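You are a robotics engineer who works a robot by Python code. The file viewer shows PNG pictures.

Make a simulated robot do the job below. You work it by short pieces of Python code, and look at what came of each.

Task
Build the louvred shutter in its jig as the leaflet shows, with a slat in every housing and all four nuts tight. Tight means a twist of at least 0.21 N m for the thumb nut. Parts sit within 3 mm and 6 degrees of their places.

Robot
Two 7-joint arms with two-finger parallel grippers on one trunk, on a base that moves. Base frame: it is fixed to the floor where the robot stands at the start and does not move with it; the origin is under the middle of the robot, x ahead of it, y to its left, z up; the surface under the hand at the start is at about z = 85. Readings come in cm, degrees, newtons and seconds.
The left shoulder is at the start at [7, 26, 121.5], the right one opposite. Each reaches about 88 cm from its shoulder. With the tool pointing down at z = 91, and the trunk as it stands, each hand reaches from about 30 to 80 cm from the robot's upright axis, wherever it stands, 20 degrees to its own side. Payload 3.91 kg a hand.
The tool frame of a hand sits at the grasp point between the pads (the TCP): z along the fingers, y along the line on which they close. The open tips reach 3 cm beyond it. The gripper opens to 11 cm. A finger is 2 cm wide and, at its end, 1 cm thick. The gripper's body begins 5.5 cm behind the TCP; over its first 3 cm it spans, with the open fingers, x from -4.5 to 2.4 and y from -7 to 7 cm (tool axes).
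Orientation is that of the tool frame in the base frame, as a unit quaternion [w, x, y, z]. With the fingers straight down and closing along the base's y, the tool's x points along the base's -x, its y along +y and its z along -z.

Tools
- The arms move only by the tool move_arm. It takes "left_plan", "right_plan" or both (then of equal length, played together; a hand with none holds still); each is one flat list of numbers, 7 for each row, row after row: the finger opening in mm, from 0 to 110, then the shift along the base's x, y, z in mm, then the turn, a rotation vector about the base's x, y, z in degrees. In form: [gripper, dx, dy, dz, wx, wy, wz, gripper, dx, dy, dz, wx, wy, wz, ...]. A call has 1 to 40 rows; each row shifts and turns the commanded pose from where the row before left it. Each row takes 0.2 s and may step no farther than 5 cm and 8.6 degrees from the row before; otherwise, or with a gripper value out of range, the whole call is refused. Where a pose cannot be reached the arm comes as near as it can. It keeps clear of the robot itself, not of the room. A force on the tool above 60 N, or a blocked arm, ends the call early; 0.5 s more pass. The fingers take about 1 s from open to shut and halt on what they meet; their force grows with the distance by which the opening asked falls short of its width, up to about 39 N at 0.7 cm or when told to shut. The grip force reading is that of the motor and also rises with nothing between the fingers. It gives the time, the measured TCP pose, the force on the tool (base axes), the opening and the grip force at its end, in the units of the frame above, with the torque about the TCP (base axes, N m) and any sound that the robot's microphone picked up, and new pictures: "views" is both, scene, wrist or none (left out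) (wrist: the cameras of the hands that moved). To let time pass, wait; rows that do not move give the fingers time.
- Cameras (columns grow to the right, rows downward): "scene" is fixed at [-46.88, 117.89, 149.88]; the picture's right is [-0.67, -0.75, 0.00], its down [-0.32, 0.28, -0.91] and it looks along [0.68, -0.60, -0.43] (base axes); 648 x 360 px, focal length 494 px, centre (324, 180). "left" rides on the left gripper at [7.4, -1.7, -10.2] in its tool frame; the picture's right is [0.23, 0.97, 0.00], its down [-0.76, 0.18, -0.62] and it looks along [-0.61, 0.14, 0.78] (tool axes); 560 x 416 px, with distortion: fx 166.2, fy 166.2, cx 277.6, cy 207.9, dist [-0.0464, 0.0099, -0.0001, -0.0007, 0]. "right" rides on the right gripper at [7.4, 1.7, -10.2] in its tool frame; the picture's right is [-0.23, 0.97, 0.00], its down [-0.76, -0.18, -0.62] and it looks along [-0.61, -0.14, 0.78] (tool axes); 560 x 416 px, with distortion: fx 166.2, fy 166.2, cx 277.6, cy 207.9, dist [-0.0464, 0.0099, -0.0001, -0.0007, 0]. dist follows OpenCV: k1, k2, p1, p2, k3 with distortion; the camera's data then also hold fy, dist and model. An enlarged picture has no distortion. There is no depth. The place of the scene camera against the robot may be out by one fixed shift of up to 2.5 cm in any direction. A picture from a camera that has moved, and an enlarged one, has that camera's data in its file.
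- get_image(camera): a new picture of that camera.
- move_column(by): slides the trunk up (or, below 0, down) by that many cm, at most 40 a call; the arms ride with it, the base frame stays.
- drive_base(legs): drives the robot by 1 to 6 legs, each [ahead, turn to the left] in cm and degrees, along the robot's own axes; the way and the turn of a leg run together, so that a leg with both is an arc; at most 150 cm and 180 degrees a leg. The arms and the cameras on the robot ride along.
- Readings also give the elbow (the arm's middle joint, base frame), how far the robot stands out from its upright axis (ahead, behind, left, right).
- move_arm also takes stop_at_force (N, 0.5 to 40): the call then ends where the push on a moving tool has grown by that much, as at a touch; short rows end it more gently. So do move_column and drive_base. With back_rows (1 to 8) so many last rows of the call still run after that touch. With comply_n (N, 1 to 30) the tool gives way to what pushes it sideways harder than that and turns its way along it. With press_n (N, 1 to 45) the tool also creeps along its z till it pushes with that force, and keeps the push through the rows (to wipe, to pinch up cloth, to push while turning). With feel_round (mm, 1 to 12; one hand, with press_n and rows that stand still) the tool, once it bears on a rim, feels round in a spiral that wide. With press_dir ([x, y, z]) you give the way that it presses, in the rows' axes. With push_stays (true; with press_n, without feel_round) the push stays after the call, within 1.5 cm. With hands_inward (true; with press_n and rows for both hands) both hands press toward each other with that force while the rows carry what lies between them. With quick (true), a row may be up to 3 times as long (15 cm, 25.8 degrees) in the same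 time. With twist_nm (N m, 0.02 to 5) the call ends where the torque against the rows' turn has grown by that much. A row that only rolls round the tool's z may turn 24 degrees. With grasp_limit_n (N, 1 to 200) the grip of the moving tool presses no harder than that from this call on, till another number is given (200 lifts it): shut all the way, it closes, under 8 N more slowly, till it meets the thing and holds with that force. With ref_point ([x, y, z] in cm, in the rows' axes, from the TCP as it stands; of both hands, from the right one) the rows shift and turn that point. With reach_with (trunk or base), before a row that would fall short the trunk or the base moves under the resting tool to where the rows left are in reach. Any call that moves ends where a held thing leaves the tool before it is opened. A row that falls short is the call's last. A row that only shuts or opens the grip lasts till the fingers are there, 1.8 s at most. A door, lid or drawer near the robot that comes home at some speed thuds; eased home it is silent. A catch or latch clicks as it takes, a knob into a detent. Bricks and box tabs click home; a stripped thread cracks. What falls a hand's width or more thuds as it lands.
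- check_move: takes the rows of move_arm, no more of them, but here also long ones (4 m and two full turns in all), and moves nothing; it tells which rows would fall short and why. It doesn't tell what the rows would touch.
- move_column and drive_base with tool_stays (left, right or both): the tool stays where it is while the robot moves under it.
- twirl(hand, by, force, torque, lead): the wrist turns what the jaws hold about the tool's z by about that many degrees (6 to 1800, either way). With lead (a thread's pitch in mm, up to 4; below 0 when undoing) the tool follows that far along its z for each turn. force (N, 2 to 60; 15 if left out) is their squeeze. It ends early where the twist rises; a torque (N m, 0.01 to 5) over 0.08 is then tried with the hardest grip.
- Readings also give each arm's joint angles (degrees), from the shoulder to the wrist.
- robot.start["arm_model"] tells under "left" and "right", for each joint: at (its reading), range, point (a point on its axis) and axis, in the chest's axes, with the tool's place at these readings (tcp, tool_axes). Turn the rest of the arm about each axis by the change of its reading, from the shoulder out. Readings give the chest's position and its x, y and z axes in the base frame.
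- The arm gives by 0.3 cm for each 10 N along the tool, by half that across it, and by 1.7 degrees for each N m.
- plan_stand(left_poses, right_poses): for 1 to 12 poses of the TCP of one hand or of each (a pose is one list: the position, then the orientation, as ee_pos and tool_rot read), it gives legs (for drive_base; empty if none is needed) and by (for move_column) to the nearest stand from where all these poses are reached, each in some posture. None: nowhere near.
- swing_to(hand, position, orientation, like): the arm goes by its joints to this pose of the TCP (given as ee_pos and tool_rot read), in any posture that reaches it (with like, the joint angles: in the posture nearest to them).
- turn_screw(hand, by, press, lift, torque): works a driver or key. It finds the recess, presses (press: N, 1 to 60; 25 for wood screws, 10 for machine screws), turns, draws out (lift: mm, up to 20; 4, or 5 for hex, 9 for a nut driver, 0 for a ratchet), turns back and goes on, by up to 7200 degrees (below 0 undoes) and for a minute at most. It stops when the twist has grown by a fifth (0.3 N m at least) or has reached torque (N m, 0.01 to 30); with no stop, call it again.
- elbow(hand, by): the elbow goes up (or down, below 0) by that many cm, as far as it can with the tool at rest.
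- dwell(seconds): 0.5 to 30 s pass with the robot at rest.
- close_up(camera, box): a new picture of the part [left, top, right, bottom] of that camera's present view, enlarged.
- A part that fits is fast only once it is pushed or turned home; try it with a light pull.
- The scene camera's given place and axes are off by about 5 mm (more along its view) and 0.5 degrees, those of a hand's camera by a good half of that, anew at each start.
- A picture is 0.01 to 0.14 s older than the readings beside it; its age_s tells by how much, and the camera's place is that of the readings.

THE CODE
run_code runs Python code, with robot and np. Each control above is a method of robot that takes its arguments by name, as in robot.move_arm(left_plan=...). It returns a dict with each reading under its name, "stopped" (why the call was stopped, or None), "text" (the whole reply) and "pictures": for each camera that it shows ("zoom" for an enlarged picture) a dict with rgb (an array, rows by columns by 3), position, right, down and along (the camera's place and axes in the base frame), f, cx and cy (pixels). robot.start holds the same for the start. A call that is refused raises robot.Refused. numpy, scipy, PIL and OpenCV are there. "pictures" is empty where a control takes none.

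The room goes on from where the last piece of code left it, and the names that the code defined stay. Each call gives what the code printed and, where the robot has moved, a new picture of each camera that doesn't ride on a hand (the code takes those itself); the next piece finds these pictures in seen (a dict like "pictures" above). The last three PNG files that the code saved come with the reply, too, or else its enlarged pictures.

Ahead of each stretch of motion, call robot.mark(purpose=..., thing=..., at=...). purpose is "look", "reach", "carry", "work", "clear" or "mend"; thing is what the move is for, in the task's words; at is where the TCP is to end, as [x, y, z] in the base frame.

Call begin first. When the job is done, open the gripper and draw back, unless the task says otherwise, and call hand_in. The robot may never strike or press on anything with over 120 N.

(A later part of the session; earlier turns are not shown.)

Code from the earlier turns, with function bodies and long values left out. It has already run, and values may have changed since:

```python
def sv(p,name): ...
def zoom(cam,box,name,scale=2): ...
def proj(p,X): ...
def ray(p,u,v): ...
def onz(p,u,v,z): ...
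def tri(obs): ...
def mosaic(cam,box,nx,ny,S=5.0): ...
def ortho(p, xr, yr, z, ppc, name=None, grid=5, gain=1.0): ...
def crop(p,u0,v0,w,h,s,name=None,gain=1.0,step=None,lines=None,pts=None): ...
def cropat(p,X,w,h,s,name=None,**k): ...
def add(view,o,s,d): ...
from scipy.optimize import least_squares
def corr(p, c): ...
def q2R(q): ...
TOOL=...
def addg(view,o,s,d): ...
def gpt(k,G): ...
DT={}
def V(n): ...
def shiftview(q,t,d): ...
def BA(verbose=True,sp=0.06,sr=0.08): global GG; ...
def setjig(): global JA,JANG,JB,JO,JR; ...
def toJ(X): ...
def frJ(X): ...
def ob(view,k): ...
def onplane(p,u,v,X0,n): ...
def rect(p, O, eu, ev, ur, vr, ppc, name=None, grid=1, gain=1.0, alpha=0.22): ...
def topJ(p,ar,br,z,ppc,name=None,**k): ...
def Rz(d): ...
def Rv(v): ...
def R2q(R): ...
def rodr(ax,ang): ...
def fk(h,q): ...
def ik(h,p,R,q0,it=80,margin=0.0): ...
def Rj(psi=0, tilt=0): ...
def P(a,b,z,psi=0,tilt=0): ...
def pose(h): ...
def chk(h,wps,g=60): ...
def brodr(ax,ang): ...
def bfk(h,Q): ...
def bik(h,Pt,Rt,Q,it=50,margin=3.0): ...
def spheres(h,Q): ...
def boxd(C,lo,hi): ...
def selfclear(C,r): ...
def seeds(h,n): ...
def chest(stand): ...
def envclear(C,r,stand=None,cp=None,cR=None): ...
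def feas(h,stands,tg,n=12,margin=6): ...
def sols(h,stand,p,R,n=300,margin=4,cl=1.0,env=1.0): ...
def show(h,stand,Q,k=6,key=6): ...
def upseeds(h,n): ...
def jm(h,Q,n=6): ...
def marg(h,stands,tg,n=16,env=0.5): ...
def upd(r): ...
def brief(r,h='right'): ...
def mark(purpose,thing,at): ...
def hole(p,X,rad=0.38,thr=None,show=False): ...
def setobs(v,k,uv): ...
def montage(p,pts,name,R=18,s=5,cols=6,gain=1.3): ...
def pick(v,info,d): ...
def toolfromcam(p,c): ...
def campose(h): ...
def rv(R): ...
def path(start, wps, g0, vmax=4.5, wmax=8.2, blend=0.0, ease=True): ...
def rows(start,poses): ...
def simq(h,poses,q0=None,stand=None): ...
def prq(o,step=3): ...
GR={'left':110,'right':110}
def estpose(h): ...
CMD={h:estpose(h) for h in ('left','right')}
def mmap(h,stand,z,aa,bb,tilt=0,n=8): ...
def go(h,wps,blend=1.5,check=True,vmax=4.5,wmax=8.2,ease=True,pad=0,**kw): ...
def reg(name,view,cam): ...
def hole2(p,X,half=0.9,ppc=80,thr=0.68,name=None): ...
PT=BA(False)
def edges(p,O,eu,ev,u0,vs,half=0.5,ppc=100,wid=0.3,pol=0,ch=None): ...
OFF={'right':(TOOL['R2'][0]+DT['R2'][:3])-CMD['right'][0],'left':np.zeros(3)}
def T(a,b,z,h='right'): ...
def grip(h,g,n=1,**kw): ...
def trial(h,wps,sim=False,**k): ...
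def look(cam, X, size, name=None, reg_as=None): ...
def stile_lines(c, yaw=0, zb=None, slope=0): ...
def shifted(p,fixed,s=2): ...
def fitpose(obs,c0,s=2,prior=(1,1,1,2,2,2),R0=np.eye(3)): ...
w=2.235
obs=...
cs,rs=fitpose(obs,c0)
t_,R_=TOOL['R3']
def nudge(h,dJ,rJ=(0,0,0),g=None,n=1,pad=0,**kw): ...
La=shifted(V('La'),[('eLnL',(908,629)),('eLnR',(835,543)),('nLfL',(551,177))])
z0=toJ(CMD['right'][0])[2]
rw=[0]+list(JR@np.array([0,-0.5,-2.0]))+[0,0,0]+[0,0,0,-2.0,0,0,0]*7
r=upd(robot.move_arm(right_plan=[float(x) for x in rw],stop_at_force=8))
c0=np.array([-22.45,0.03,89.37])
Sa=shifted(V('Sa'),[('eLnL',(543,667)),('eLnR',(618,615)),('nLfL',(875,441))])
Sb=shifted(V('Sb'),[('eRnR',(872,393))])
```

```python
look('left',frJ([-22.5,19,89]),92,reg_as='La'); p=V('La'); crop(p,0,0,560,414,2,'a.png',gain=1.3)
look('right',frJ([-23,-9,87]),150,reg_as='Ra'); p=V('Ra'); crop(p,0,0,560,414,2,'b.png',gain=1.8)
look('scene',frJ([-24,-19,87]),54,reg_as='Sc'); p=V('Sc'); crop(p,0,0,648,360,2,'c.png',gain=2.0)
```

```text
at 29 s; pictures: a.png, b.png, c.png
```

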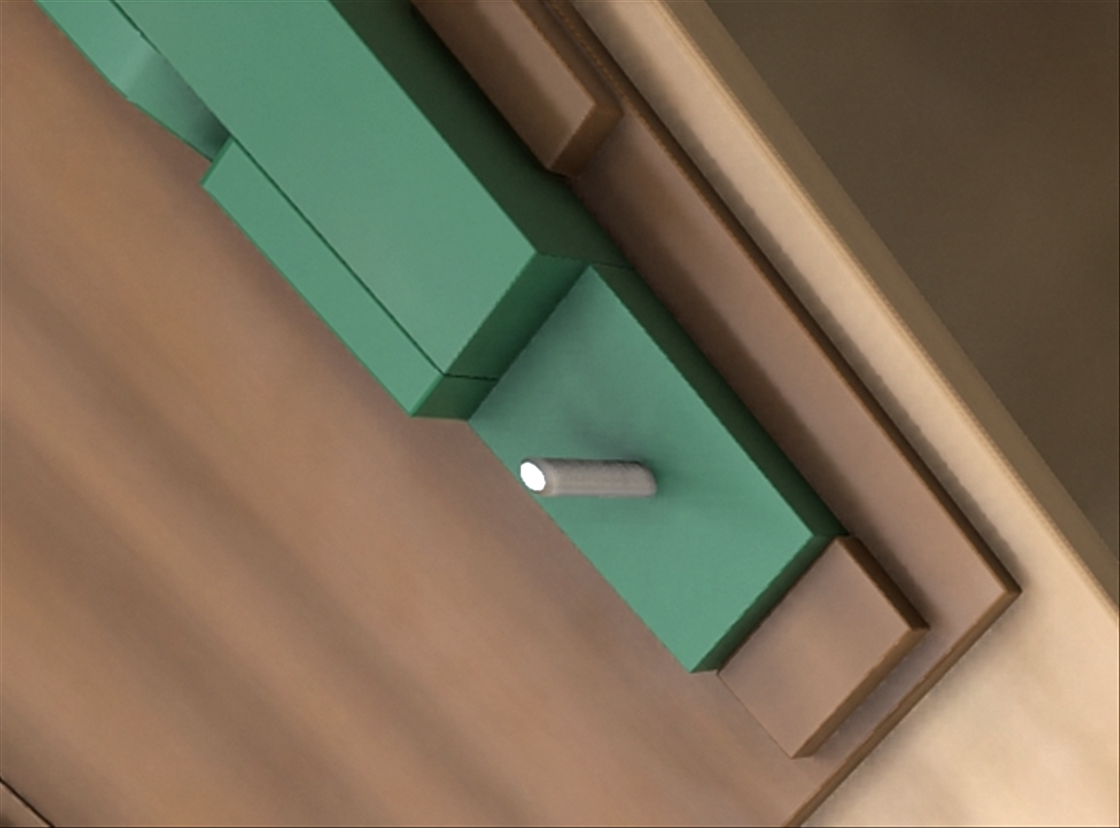

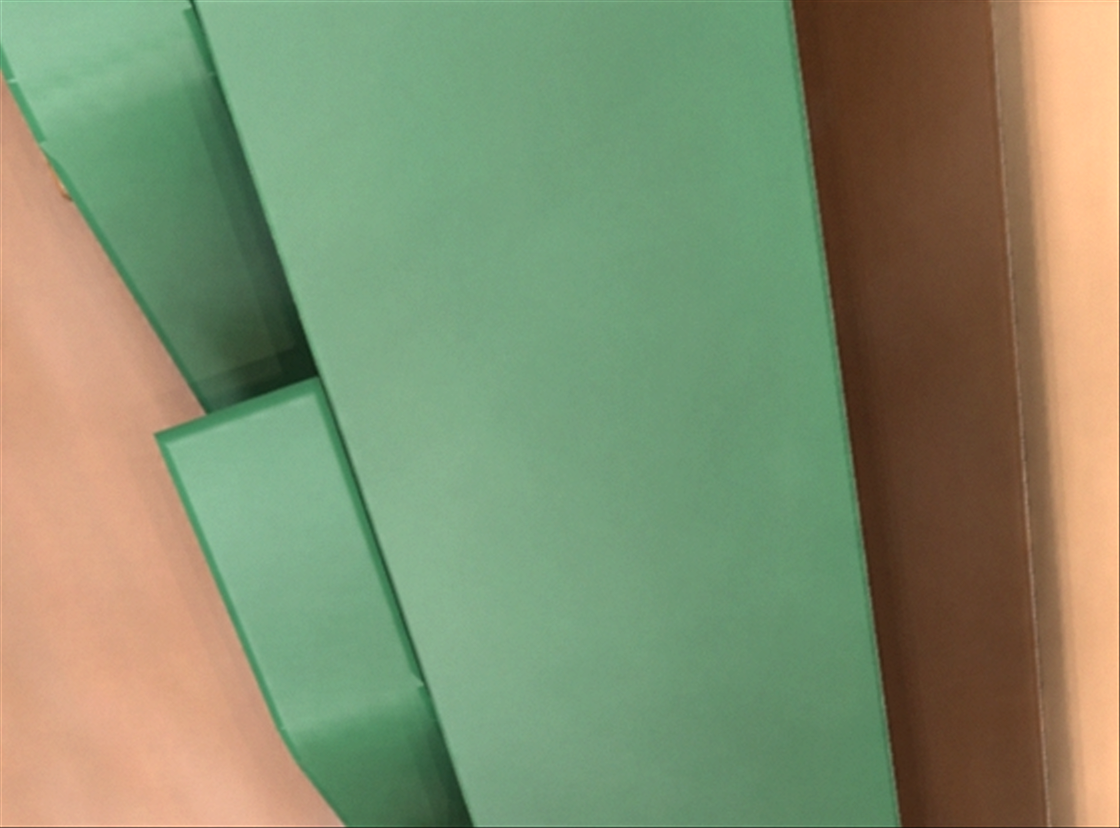

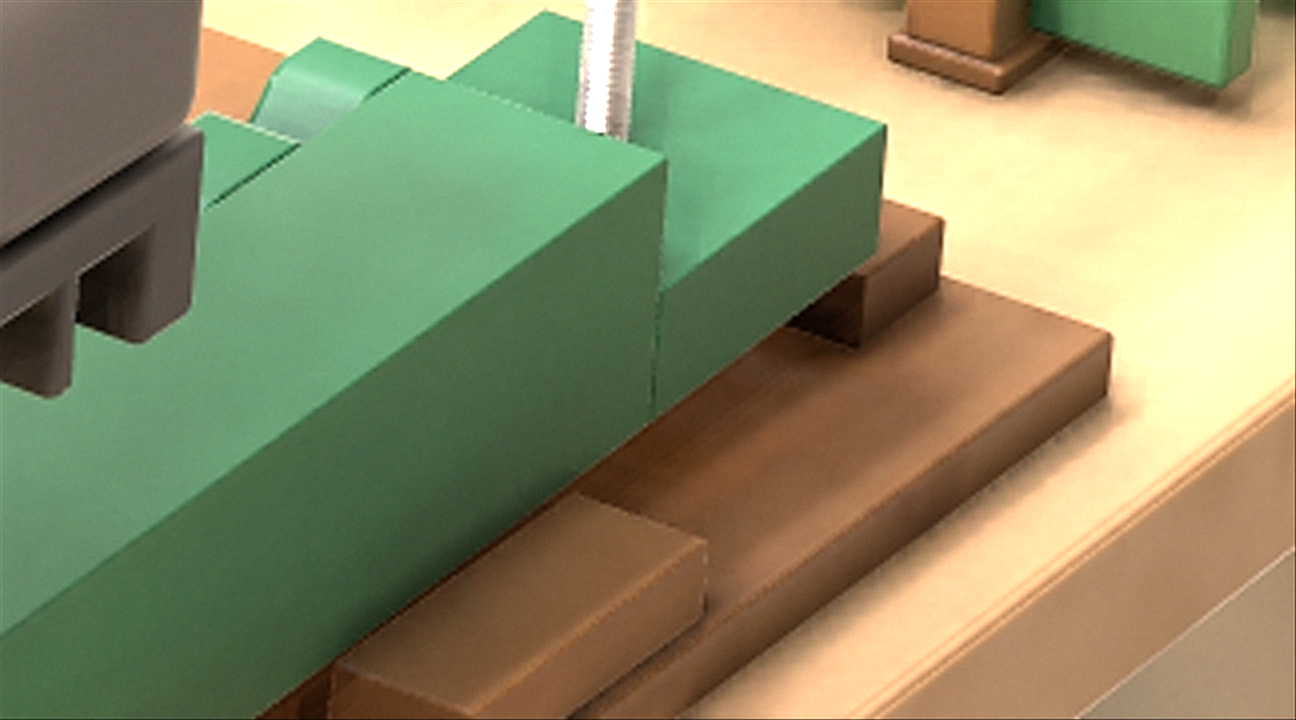

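```python
La=shifted(V('La'),[('eLnL',(912,629)),('eLnR',(836,539)),('nLfL',(551,170))]); Sc=shifted(V('Sc'),[('eRnR',(943,220)),('eRnL',(862,275))])
obs=[(Sa,(0,19.97,2.12),(607,261)),(Sa,(-w,22.45,-1.65),(621,570)),(Sa,(w,22.45,-1.65),(416,470)),(Sa,(-w,17.45,0),(811,349)),(Sa,(w,13.57,0),(754,152)),
(Sc,(-w,-17.45,0),(666,158)),(Sc,(-w,-22.45,-1.65),(886,125)),(Sc,(w,-22.45,-1.65),(547,11)),(Sc,(w,-17.45,0),(320,38)),(Sc,(-w,-22.45,-3.3),(877,250)),
(La,(0,19.97,2.12),(532,476)),(La,(-w,17.45,0),(537,253)),(La,(w,17.45,0),(410,414)),(La,(-w,22.45,-1.65),(813,540)),(La,(w,22.45,-1.65),(691,671)),(La,(w,13.57,0),(202,185))]
cs,rs=fitpose(obs,np.array([-22.45,0,90.]))
for m in [(-w,-22.45,-3.3),(-w,-16,-3.3),(-w,-11,-3.3),(-w,16,-3.3),(-w,22.45,-3.3),(-w,22.45,-2.5)]: print(m,(cs+Rv(rs)@np.array(m)).round(2))
p=V('Ra')
for u,v in [(791,5),(850,450),(900,820)]: print('stile edge',toJ(onz(p,u/2,v/2,cs[2]+0.2)).round(2))
for u,v in [(992,5),(1020,420),(1045,820)]: print('plate edge',toJ(onz(p,u/2,v/2,86.05)).round(2))
print(toJ(PT['jigRn']))
```

```text
shift [2.1 2. ]
  shift [-0.  -1.2]
pos [-22.48   0.09  90.02] rot(a,b,z) [-1.61  0.37 -0.37] sd [0.02 0.02 0.02 0.04 0.23 0.03]
res [[0.6, 0.1], [-1.3, 0.5], [-0.2, -1.0], [0.1, -0.6], [-0.4, 1.3], [0.9, 0.0], [0.9, -1.2], [-2.2, -0.5], [-1.9, 1.6], [0.2, 0.6], [0.1, 0.4], [0.1, -1.2], [0.3, 0.9], [0.4, -2.4], [-0.7, 1.4], [-0.3, -1.1]]
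(-2.235, -22.45, -3.3) [-24.88 -22.43  87.37]
(-2.235, -16, -3.3) [-24.84 -15.98  87.18]
(-2.235, -11, -3.3) [-24.81 -10.98  87.04]
(-2.235, 16, -3.3) [-24.64  16.01  86.29]
(-2.235, 22.45, -3.3) [-24.6   22.46  86.1 ]
(-2.235, 22.45, -2.5) [-24.59  22.48  86.9 ]
stile edge [-24.83  -9.43  90.22]
stile edge [-24.81  -7.52  90.22]
stile edge [-24.79  -5.31  90.22]
plate edge [-26.7  -10.1   86.05]
plate edge [-26.68  -7.62  86.05]
plate edge [-26.64  -4.33  86.05]
[-26.67059751 -24.8632485   85.92305796]
at 29 s; pictures: none, as the robot has not moved
```

```python
def rowsJ(g,steps):
    o=[]
    for d,w_ in steps: o+=[float(g)]+[float(x) for x in JR@np.array(d,float)*10]+[float(x) for x in JR@np.array(w_,float)]
    return o
mark('mend','second stile',frJ([-22.45,0.3,89.7]))
rw=rowsJ(0,[((0.04,0,0),(0,0,0.37))]+[((0,-0.015,-0.16),(0.4,0,0))]*4+[((0,0,-0.12),(0,0,0))]*3)
r=upd(robot.move_arm(right_plan=rw,stop_at_force=8)); brief(r)
CMD['right']=estpose('right'); print(toJ(CMD['right'][0]))
look('scene',frJ([-22.5,19,89]),100,reg_as='Sa'); look('scene',frJ([-22.5,-19,89]),100,reg_as='Sb')
c0=np.array([-22.45,0.03,89.37])
Sa=shifted(V('Sa'),[('eLnL',(543,667)),('eLnR',(618,615)),('nLfL',(875,441))]); Sb=shifted(V('Sb'),[('eRnR',(872,393))])
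for p,f_ in ((Sa,'a.png'),(Sb,'b.png')):
    crop(p,0,0,p['rgb'].shape[1],p['rgb'].shape[0],2,f_,gain=1.3,lines=stile_lines(c0))
```

```text
stopped: stopped in row 5 (right hand): the force on the tool changed by as much as was asked; the commanded pose now lies on the row's line, as far along as the tool got | t 30.8 | J [-22.53   0.29  90.29] F [0.6, 0.3, -0.8] T [0.21, 0.06, 0.02] w 4.47 gf 39.2 q [66.2, 9.5, -121.3, 114.2, -66.4, -36.3, 148.3]
[-22.58651798   0.25700069  90.30137974]
  shift [-0.4  0.2]
  shift [-0.2 -1.2]
at 31 s; pictures: scene, a.png, b.png
```

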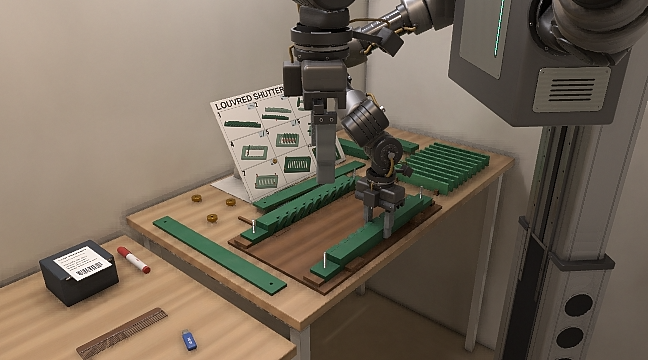

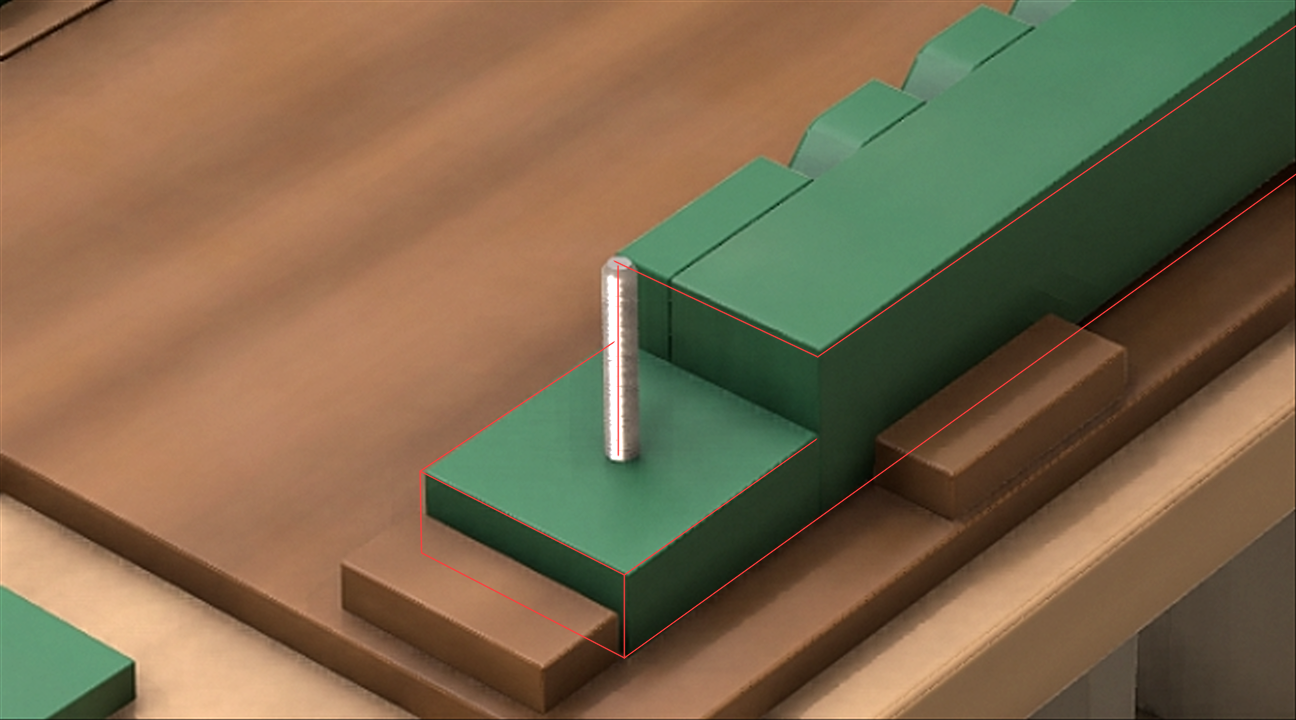

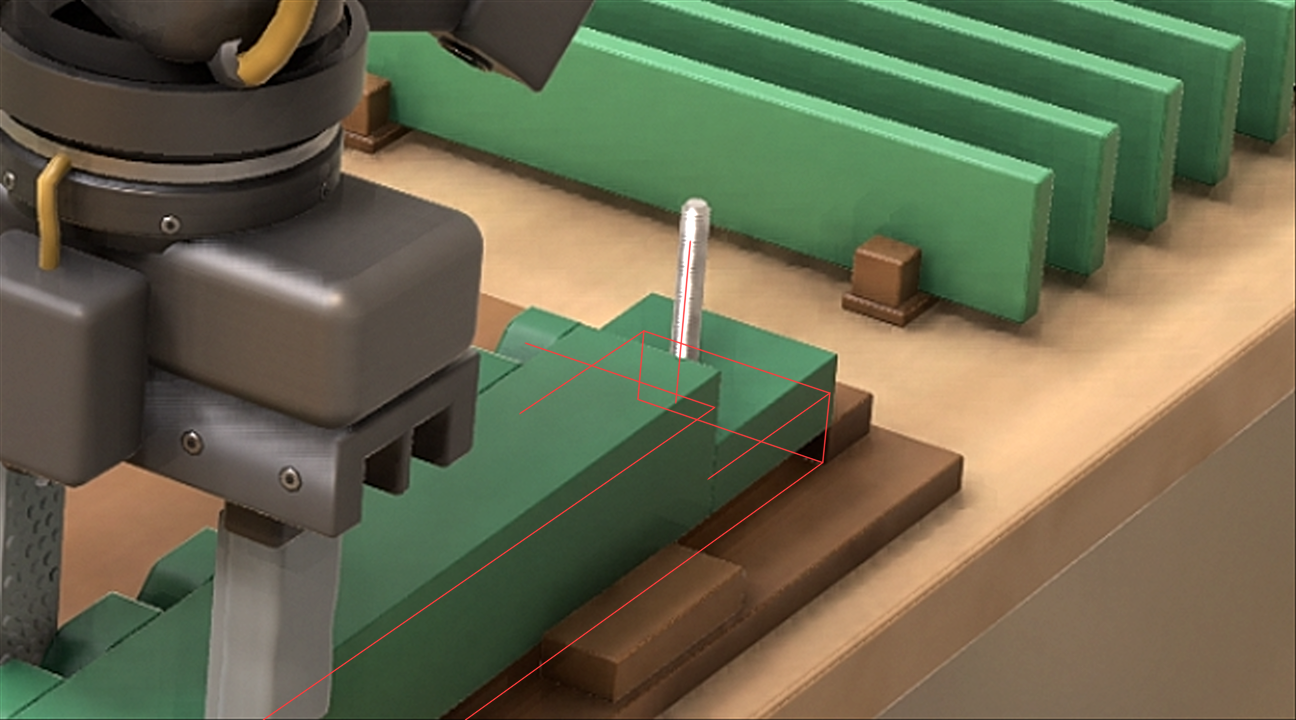

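```python
look('left',frJ([-22.5,19,89]),92,reg_as='La'); p=V('La'); crop(p,0,0,560,414,2,'a.png',gain=1.3)
look('scene',frJ([-24,-19,87]),54,reg_as='Sc'); p=V('Sc'); crop(p,0,0,648,360,2,'c.png',gain=2.0)
look('right',frJ([-25,-10.5,87]),200,reg_as='Ra'); p=V('Ra'); crop(p,0,0,560,414,2,'b.png',gain=1.8)
```

```text
at 31 s; pictures: a.png, c.png, b.png
```

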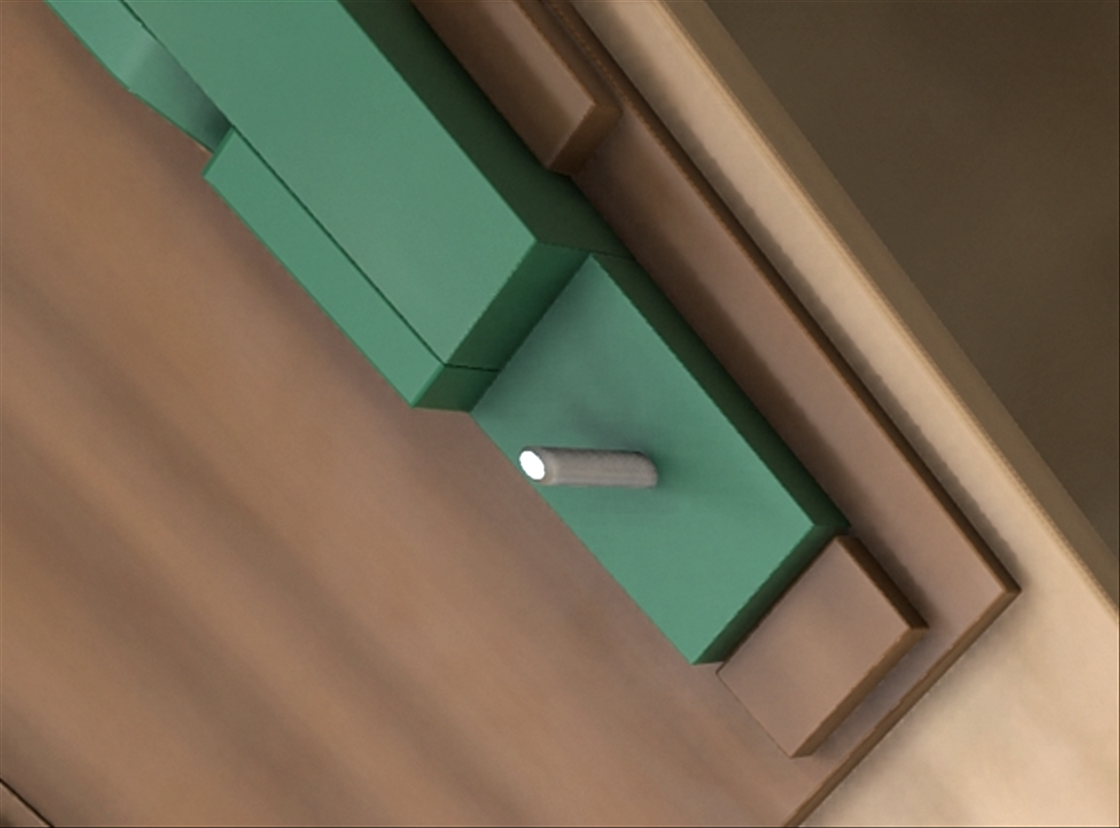

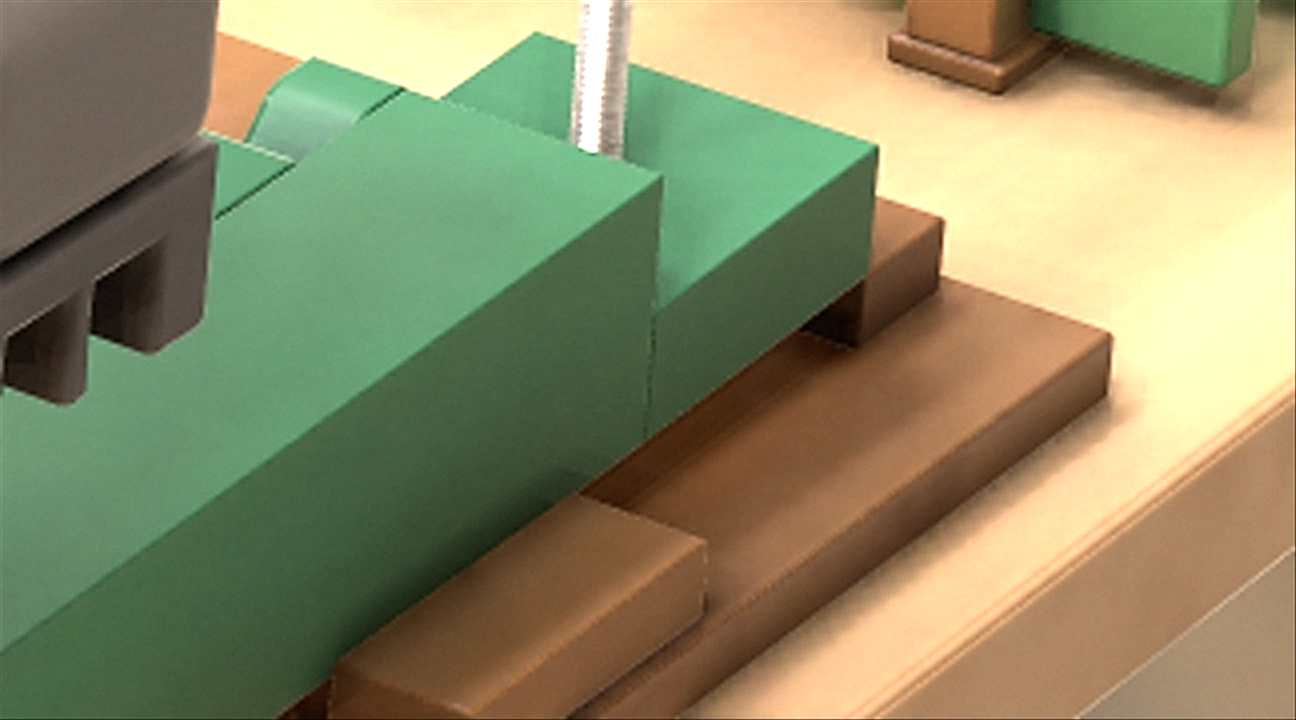

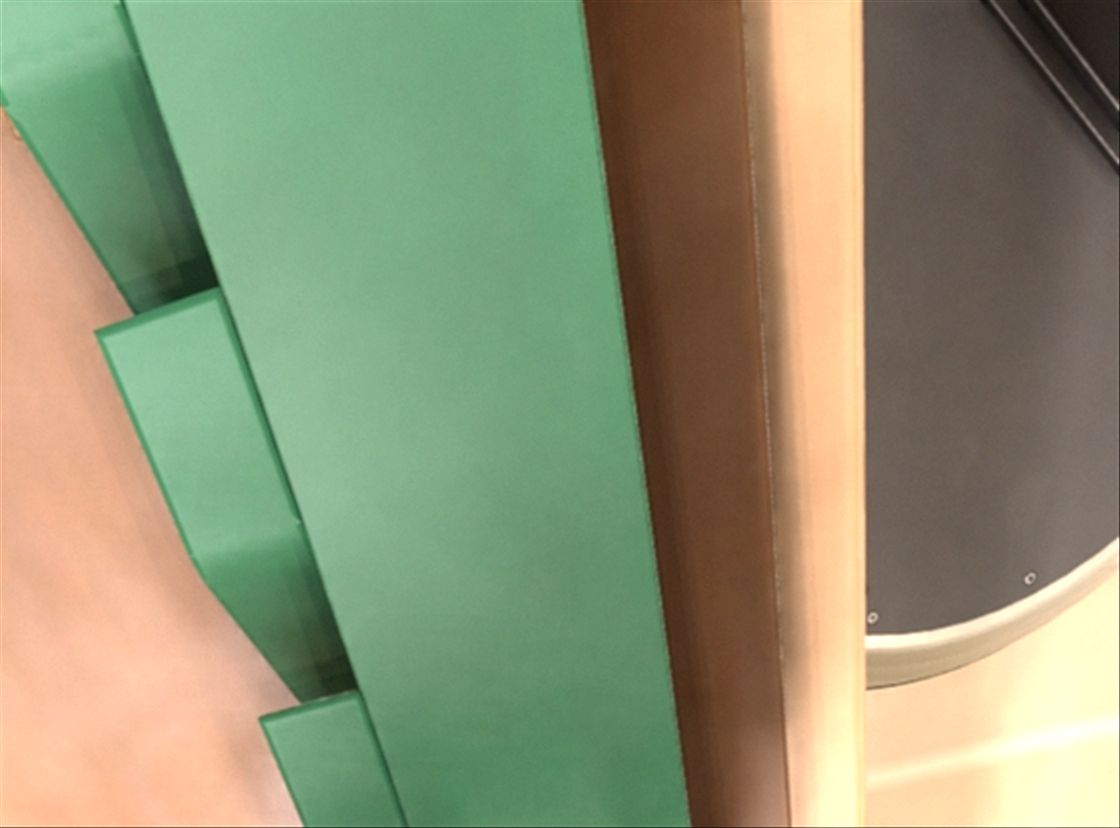

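```python
rw=rowsJ(0,[((0.03,0.15,0),(0,0,0)),((0,0,0),(0,0,0))]+[((0,0,-0.15),(0.15,0,0))]*3+[((0,0,-0.12),(0,0,0))]*3)
r=upd(robot.move_arm(right_plan=rw,stop_at_force=9)); brief(r)
CMD['right']=estpose('right'); print(toJ(CMD['right'][0]))
look('scene',frJ([-22.5,19,89]),100,reg_as='Sa'); look('scene',frJ([-22.5,-19,89]),100,reg_as='Sb')
Sa=shifted(V('Sa'),[('eLnL',(543,667)),('eLnR',(618,615)),('nLfL',(875,441))]); Sb=shifted(V('Sb'),[('eRnR',(872,393))])
for p,f_ in ((Sa,'a.png'),(Sb,'b.png')):
    crop(p,0,0,p['rgb'].shape[1],p['rgb'].shape[0],2,f_,gain=1.3,lines=stile_lines(c0))
```

```text
stopped: stopped in row 8 (right hand): the force on the tool changed by as much as was asked; the commanded pose now lies on the row's line, as far along as the tool got | t 33.1 | J [-22.44   0.34  89.72] F [0.0, -0.7, -2.1] T [-0.01, 0.01, -0.02] w 4.47 gf 38.8 q [65.4, 10.2, -121.4, 113.8, -65.1, -38.0, 146.7]
[-22.46696661   0.36632804  89.75937262]
  shift [-0.4  0.2]
  shift [-0.2 -1.2]
at 33 s; pictures: scene, a.png, b.png
```

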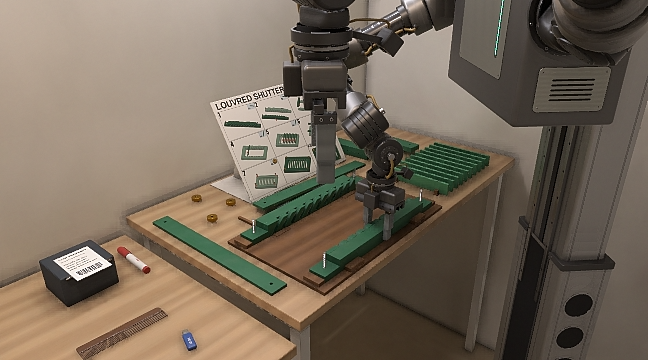

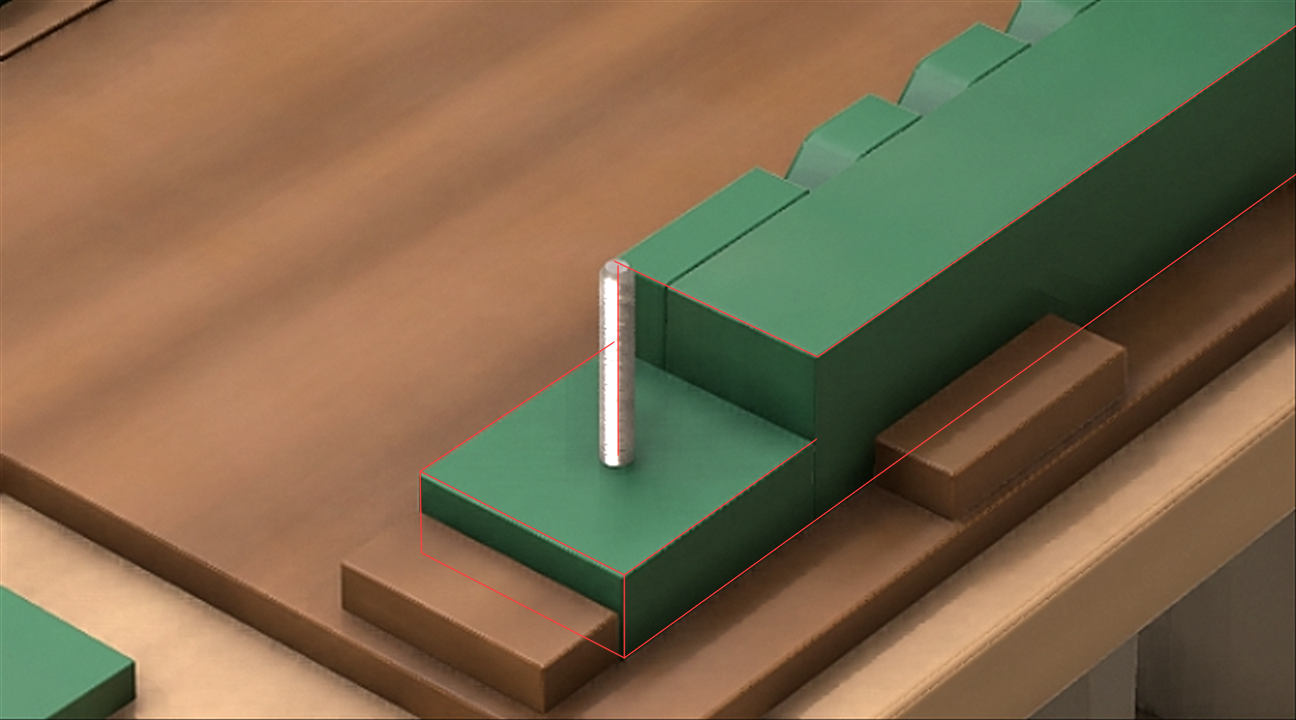

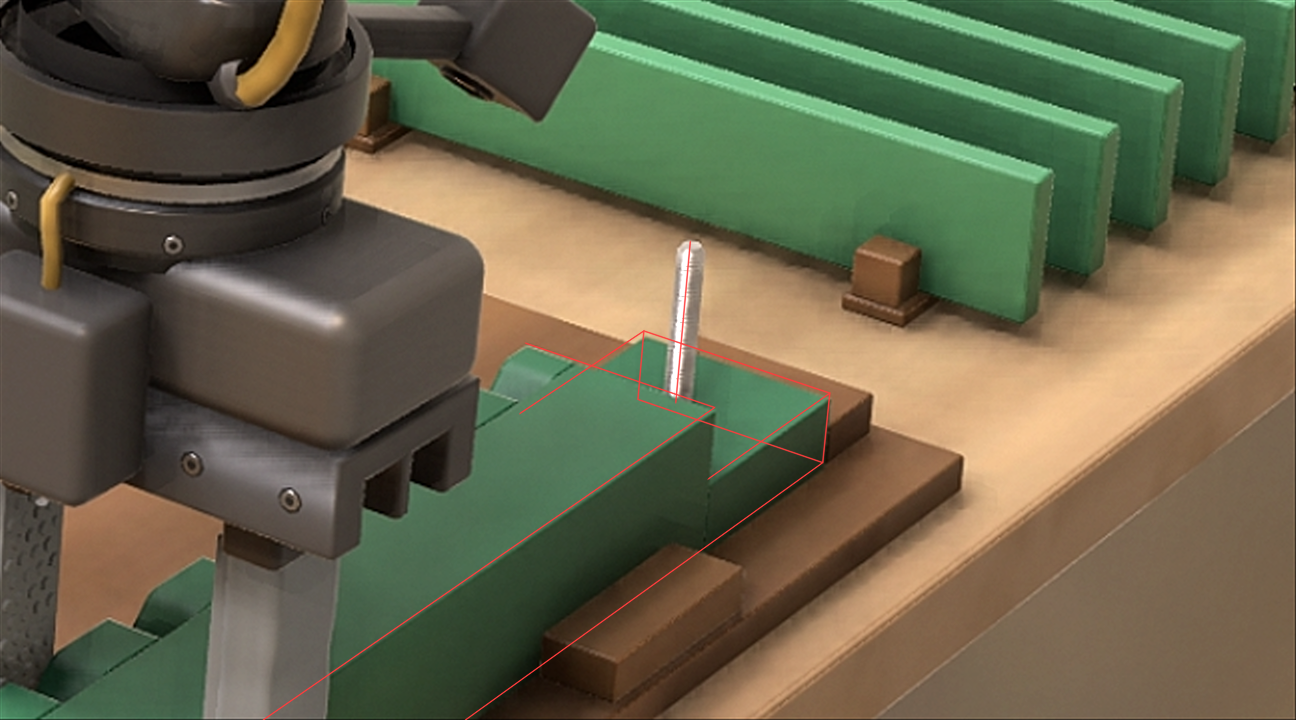

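```python
tL,RL=TOOL['L0']; tL=tL+DT['L0'][:3]; Sg=V('Sg')
def gtool(u,v,axis,val):
    X=onplane(Sg,u,v,tL+RL[:,axis]*val,RL[:,axis]); return (RL.T@(X-tL)).round(2)
for nm,(u,v) in dict(bl=(362,345),tl=(360,197),br=(1000,175),tr=(1000,35)).items(): print('rail body',nm,gtool(170+u/5,130+v/5,0,2.37))
for nm,(u,v) in dict(top_l=(487,252),bot_l=(487,330),top_r=(738,195),bot_r=(738,270)).items(): print('housing',nm,gtool(u/2,v/2,0,2.3))
for nm,(u,v) in dict(a=(790,267),b=(850,197),c=(803,152),d=(737,210)).items(): print('camera',nm,gtool(u/2,v/2,1,-1.7))
for nm,(u,v) in dict(step=(1002,548),step2=(972,580),tip=(965,755),top=(1005,240),carr=(1032,225)).items(): print('finger',nm,gtool(170+u/5,130+v/5,0,0.8))
# leaflet's right edge from R0, R1
cropat(V('R1'),frJ([24,-30,98]),520,420,2,'a.png',gain=1.1)
cropat(V('S0'),frJ([22,-30,95]),400,420,2,'b.png',gain=1.1);
```

```text
rail body bl [ 2.37  5.54 -5.6 ]
rail body tl [ 2.37  5.55 -7.47]
rail body br [ 2.37 -5.44 -5.62]
rail body tr [ 2.37 -5.4  -7.48]
housing top_l [  2.3    5.33 -10.11]
housing bot_l [ 2.3   5.36 -7.69]
housing top_r [  2.3   -5.31 -10.05]
housing bot_r [ 2.3  -5.37 -7.6 ]
camera a [ 8.23 -1.7  -9.54]
camera b [ 10.65  -1.7  -12.14]
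camera c [  8.66  -1.7  -13.14]
camera d [  5.9   -1.7  -10.86]
finger step [ 0.8  -7.18  0.18]
finger step2 [ 0.8  -6.62  0.51]
finger tip [ 0.8  -6.55  2.96]
finger top [ 0.8  -7.12 -4.08]
finger carr [ 0.8  -7.62 -4.19]
a.png origin 358 809 scale 2
b.png origin 815 123 scale 2
at 33 s; pictures: a.png, b.png
```

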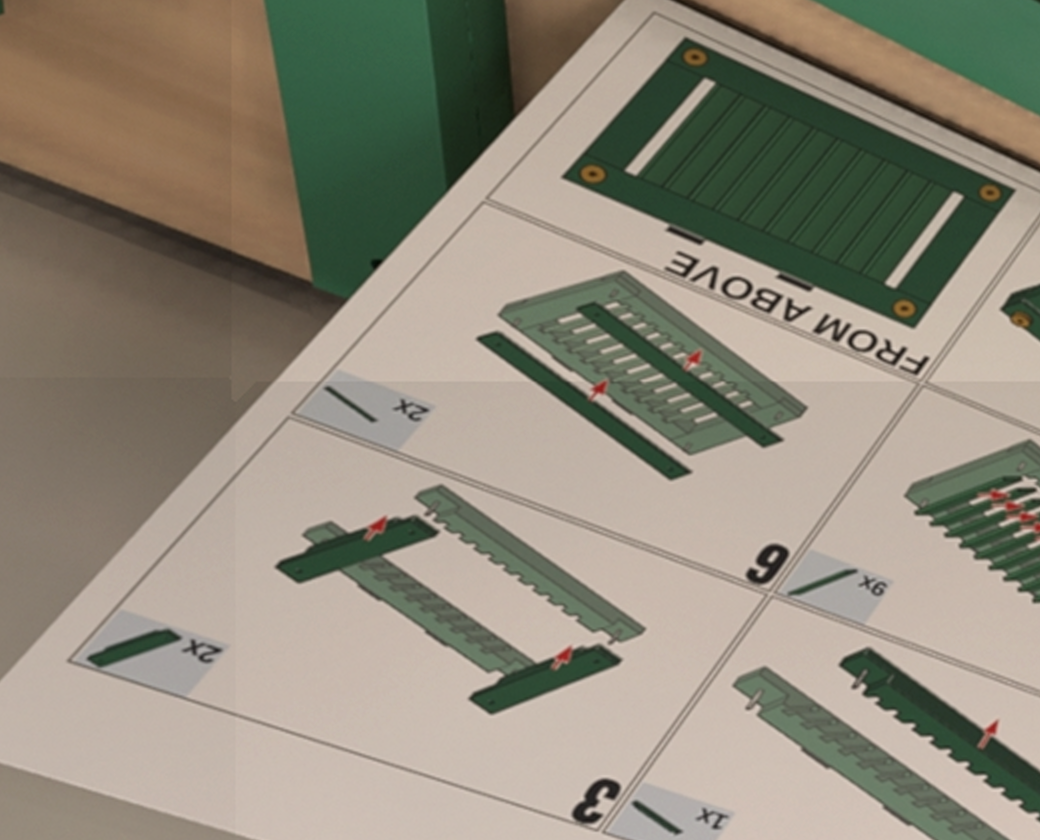

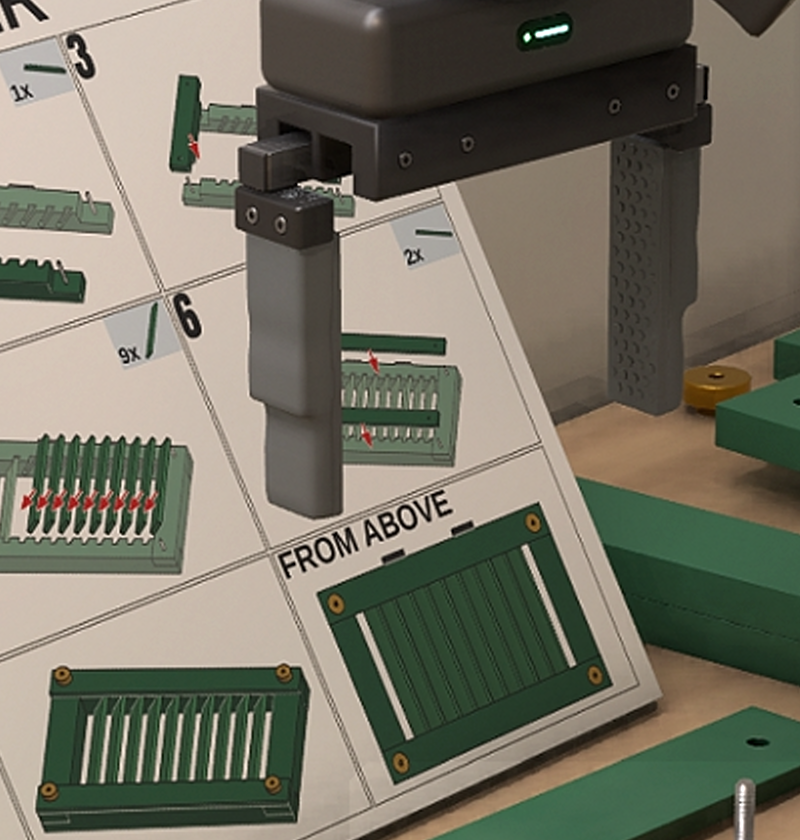

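```python
LP=[]
for a_,b_ in [((654,13),(638,685)),((485,203),(541,445)),((290,417),(443,202))]:
    X,res=tri([(V('R1'),358+a_[0]/2,809+a_[1]/2),(V('S0'),815+b_[0]/2,123+b_[1]/2)]); LP.append(X); print(toJ(X).round(2),np.round(res,2))
LFu=(LP[2]-LP[0])/np.linalg.norm(LP[2]-LP[0]); LFn=np.cross(JB,LFu); LFn/=np.linalg.norm(LFn)
Xe=onplane(V('R1'),358+461/2,809+180/2,LP[1],LFn); print('edge',toJ(Xe).round(2))
LF0=LP[0]-1.3*LFu+JB*(toJ(Xe)[1]+21-toJ(LP[0])[1]); LFl=30.5; print(toJ(LF0),JR.T@LFu)
def gpts(h,g):
    sg=-1 if h=='left' else 1; o=[]; w2=g/20
    def bx(x,y,z,n=4): o.extend([[a,b,c] for a in np.linspace(*x,n) for b in np.linspace(*y,n) for c in np.linspace(*z,n)])
    bx((-2.4,2.4),(-5.55,5.55),(-10.2,-5.5),5); bx((5.8,10.8),(1.7*sg-1.8,1.7*sg+1.8),(-13.2,-9.4),3); bx((-4.6,-2.4),(-2.5,2.5),(-11,-6),3); bx((-3.4,3.4),(-3.4,3.4),(-20,-10),3)
    for s in (1,-1): bx((-1,1),(s*w2,s*(w2+1.1)),(0.4,3),3); bx((-1,1),(s*w2,s*(w2+1.7)),(-4,0.4),3); bx((-1.2,1.2),(s*w2,s*(w2+2.2)),(-7,-4),3)
    return np.array(o)
def leafd(W):
    Lc=np.stack([(W-LF0)@JB,(W-LF0)@LFu,(W-LF0)@LFn],-1); return boxd(Lc,[-21.2,0,-0.3],[21.2,LFl,0.3]).min()
def roomclear(h,ps,extra=None):
    d1=d2=99
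    for p,R,g in ps:
        G=gpts(h,max(g,8)); G=G if extra is None else np.vstack([G,extra]); W=p+G@R.T; d1=min(d1,leafd(W)); Jc=(W-JO)@JR; d2=min(d2,(Jc[:,1]+75.3).min(),(37.3-Jc[:,0]).min())
    return round(float(d1),2),round(float(d2),2)
r1dir=toJ(PT['r1nL'])-toJ(PT['r1nR']); yaw1=np.degrees(np.arctan2(-r1dir[0],r1dir[1])); print('yaw1',yaw1)
OFF['right']=JR@np.array([0,0,0.1])
wps=[(T(-22.4,0.3,96),Rj(-270),70,3.5),(T(-8,-9,99),Rj(-245),70),(T(5,-30,100),Rj(-200),70),(T(13,-41.7,98.5),Rj(-180+3),70),(T(17.2,-41.5,96),Rj(-180+3),68)]
GR['right']=62; ps=path(CMD['right'],wps+[(T(17.2,-41.5,89.6),Rj(-177),66)],62,blend=1.0); print(len(ps),roomclear('right',ps)); prq(simq('right',ps),4)
print(robot.check_move(right_plan=rows(CMD['right'],ps))['text']); GR['right']=0
```

```text
[ 14.82 -33.74  86.26] [0.01 0.01]
[ 19.2  -33.79  93.79] [0.07 0.07]
[ 23.58 -33.89 101.35] [0.07 0.07]
edge [ 19.03 -34.67  93.48]
[ 14.16227332 -13.6609945   85.13662583] [ 0.50232773 -0.00847519  0.86463577]
yaw1 2.8476883920086244
18 (0.99, 9.13)
0 [  68.    9. -120.  117.  -68.  -36.  151.] err 0.00 self 7.4 env 14.5 [ -0.  -5. 125.]
4 [  78.   30. -120.  131.  -68.  -31.  125.] err 0.01 self 11.2 env 21.0 [  8. -15. 133.]
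8 [  82.   66. -122.  130.  -60.  -27.   55.] err 0.00 self 16.1 env 22.2 [  9. -38. 137.]
12 [  85.   92. -122.  113.  -55.  -13.  -17.] err 0.01 self 17.4 env 16.7 [  1. -52. 139.]
16 [  75.   81. -131.   80.  -34.    6.  -45.] err 0.00 self 17.1 env 7.5 [  4. -47. 137.]
17 [  71.   78. -132.   77.  -29.    7.  -43.] err 0.00 self 17.0 env 6.5 [  5. -46. 136.]
every row is in reach
at 33 s; pictures: scene
```

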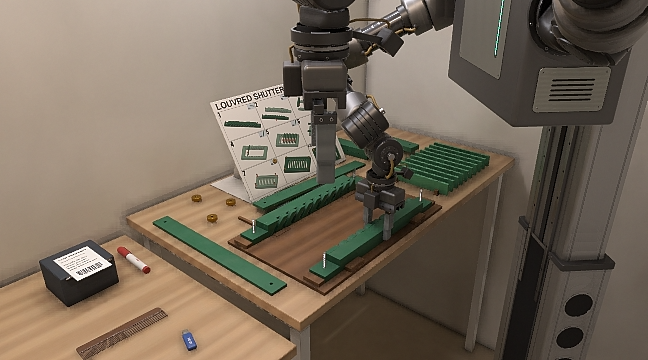

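```python
mark('clear','second stile',frJ([-22.4,0.3,96]))
r=grip('right',64)
mark('reach','first rail',frJ([17.3,-41.5,89.4]))
wps=[(T(-22.4,0.3,96),Rj(-270),70,3.5),(T(-8,-9,99),Rj(-245),70),(T(5,-30,100),Rj(-200),70),(T(13,-41.7,98.5),Rj(-177.1),70),(T(17.3,-41.5,95.5),Rj(-177.1),68),(T(17.3,-41.5,89.4),Rj(-177.1),66,2.5)]
r=go('right',wps,blend=1.0,views='wrist'); sv(r['pictures']['right'],'a.png')
reg('R4',mosaic('right',[60,0,420,260],3,3),'right')
topJ(V('R4'),(2,32),(-60,-30),88.47,30,'b.png',grid=1,gain=1.3);
```

```text
stopped: None | t 34.0 | J [-22.6    0.36  89.64] F [-0.1, 0.6, 0.9] T [0.0, 0.03, 0.02] w 6.36 gf 0.0 q [65.3, 10.1, -121.4, 113.8, -65.1, -38.0, 146.7]
stopped: None | t 38.2 | J [ 17.34 -41.4   89.28] F [0.0, 0.6, -1.2] T [0.02, 0.01, 0.02] w 6.66 gf 0.2 q [61.9, 77.8, -121.2, 75.3, -31.4, 7.2, -45.2]
right joints allow a turn about the tool's z of: [220.0, -130.0]
at 38 s; pictures: scene, a.png, b.png
```

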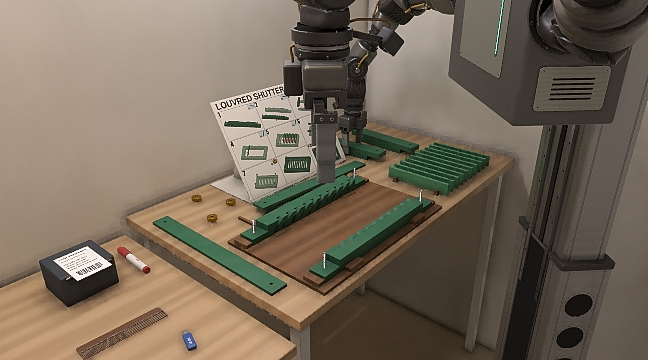

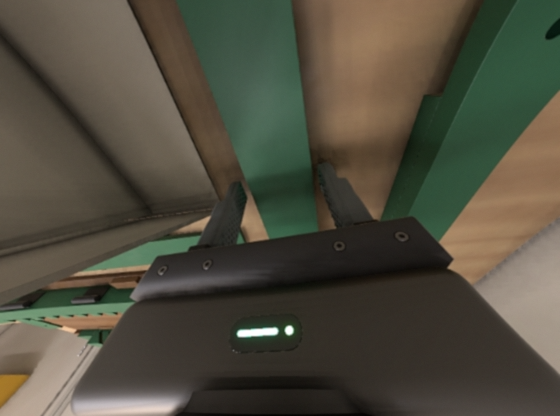

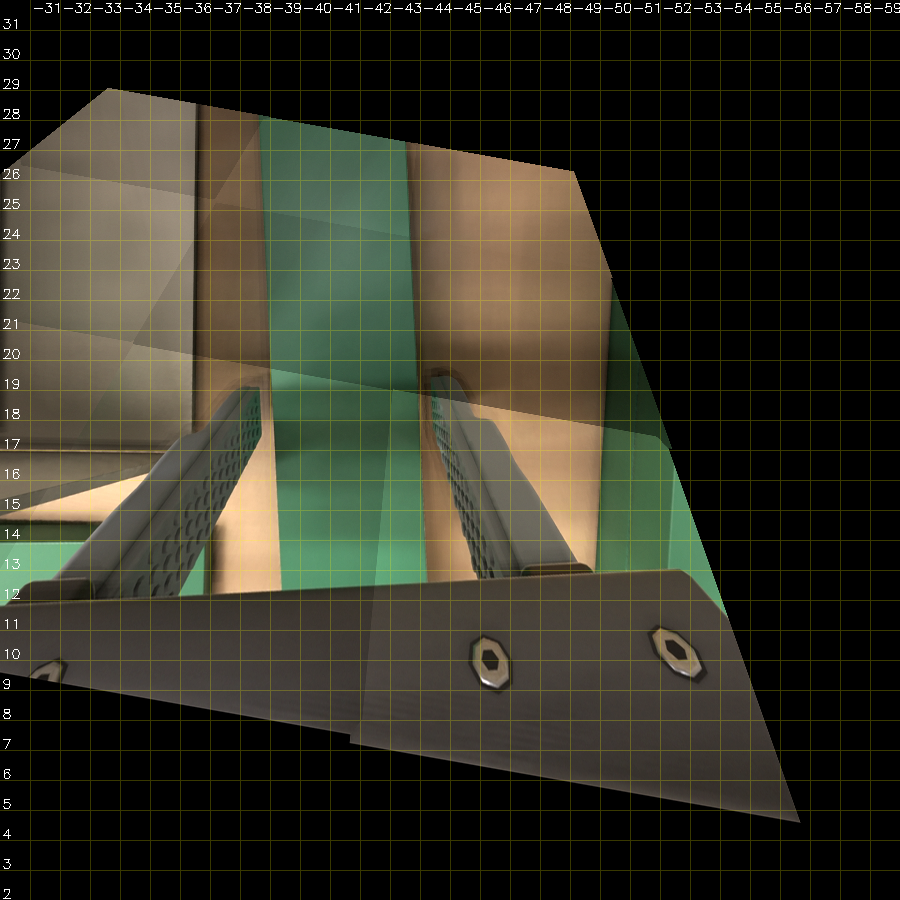

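```python
r=grip('right',0)
wps=[(T(17.0,-41.6,96.3),Rj(-177.1),0,3.5),(T(1,-40,97),Rj(-179),0),(T(-5,-15,97),Rj(-180),0),(T(-12.35,18,96.8),Rj(-180),0),(T(-12.35,20,94.8),Rj(-180),0,2.0)]
ps=path(CMD['right'],wps,0,blend=1.0,vmax=4)
railpts=np.array([[x,y,z] for x in np.linspace(-12.4,14.6,8) for y in (-2.4,2.4) for z in (0.9,4.2)])
print(len(ps),roomclear('right',ps,railpts))
mark('carry','first rail',frJ([-12.35,20,90.3]))
if roomclear('right',ps,railpts)[0]>0.6:
    r=go('right',wps,blend=1.0,vmax=4,views='wrist')
    if r:
        look('scene',frJ([0,20,92]),70,reg_as='Sa'); look('scene',frJ([-22.5,20,92]),70,reg_as='Sb'); look('left',frJ([-11,20,92]),150,reg_as='La')
        crop(V('Sa'),0,0,648,360,2,'a.png',gain=1.3,pts=[PT['sAL']]); crop(V('Sb'),0,0,648,360,2,'b.png',gain=1.3,pts=[PT['eLnL'],PT['eLnR']]); crop(V('La'),0,0,560,414,2,'c.png',gain=1.3,pts=[PT['sAL'],PT['eLnL'],PT['eLnR']])
```

```text
stopped: None | t 39.3 | J [ 17.22 -41.36  89.25] F [-0.7, 1.0, 0.0] T [0.0, -0.14, 0.01] w 4.83 gf 39.1 q [61.8, 78.0, -121.1, 75.8, -31.1, 6.7, -45.2]
24 (1.36, 5.37)
stopped: None | t 44.6 | J [-12.26  20.2   94.41] F [0.4, -0.3, -1.5] T [0.0, 0.04, 0.02] w 4.83 gf 39.2 q [75.8, 1.2, -110.7, 74.2, -65.7, -8.3, 28.4]
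right joints allow a turn about the tool's z of: [150.0, -220.0]
at 45 s; pictures: scene, a.png, b.png, c.png
```

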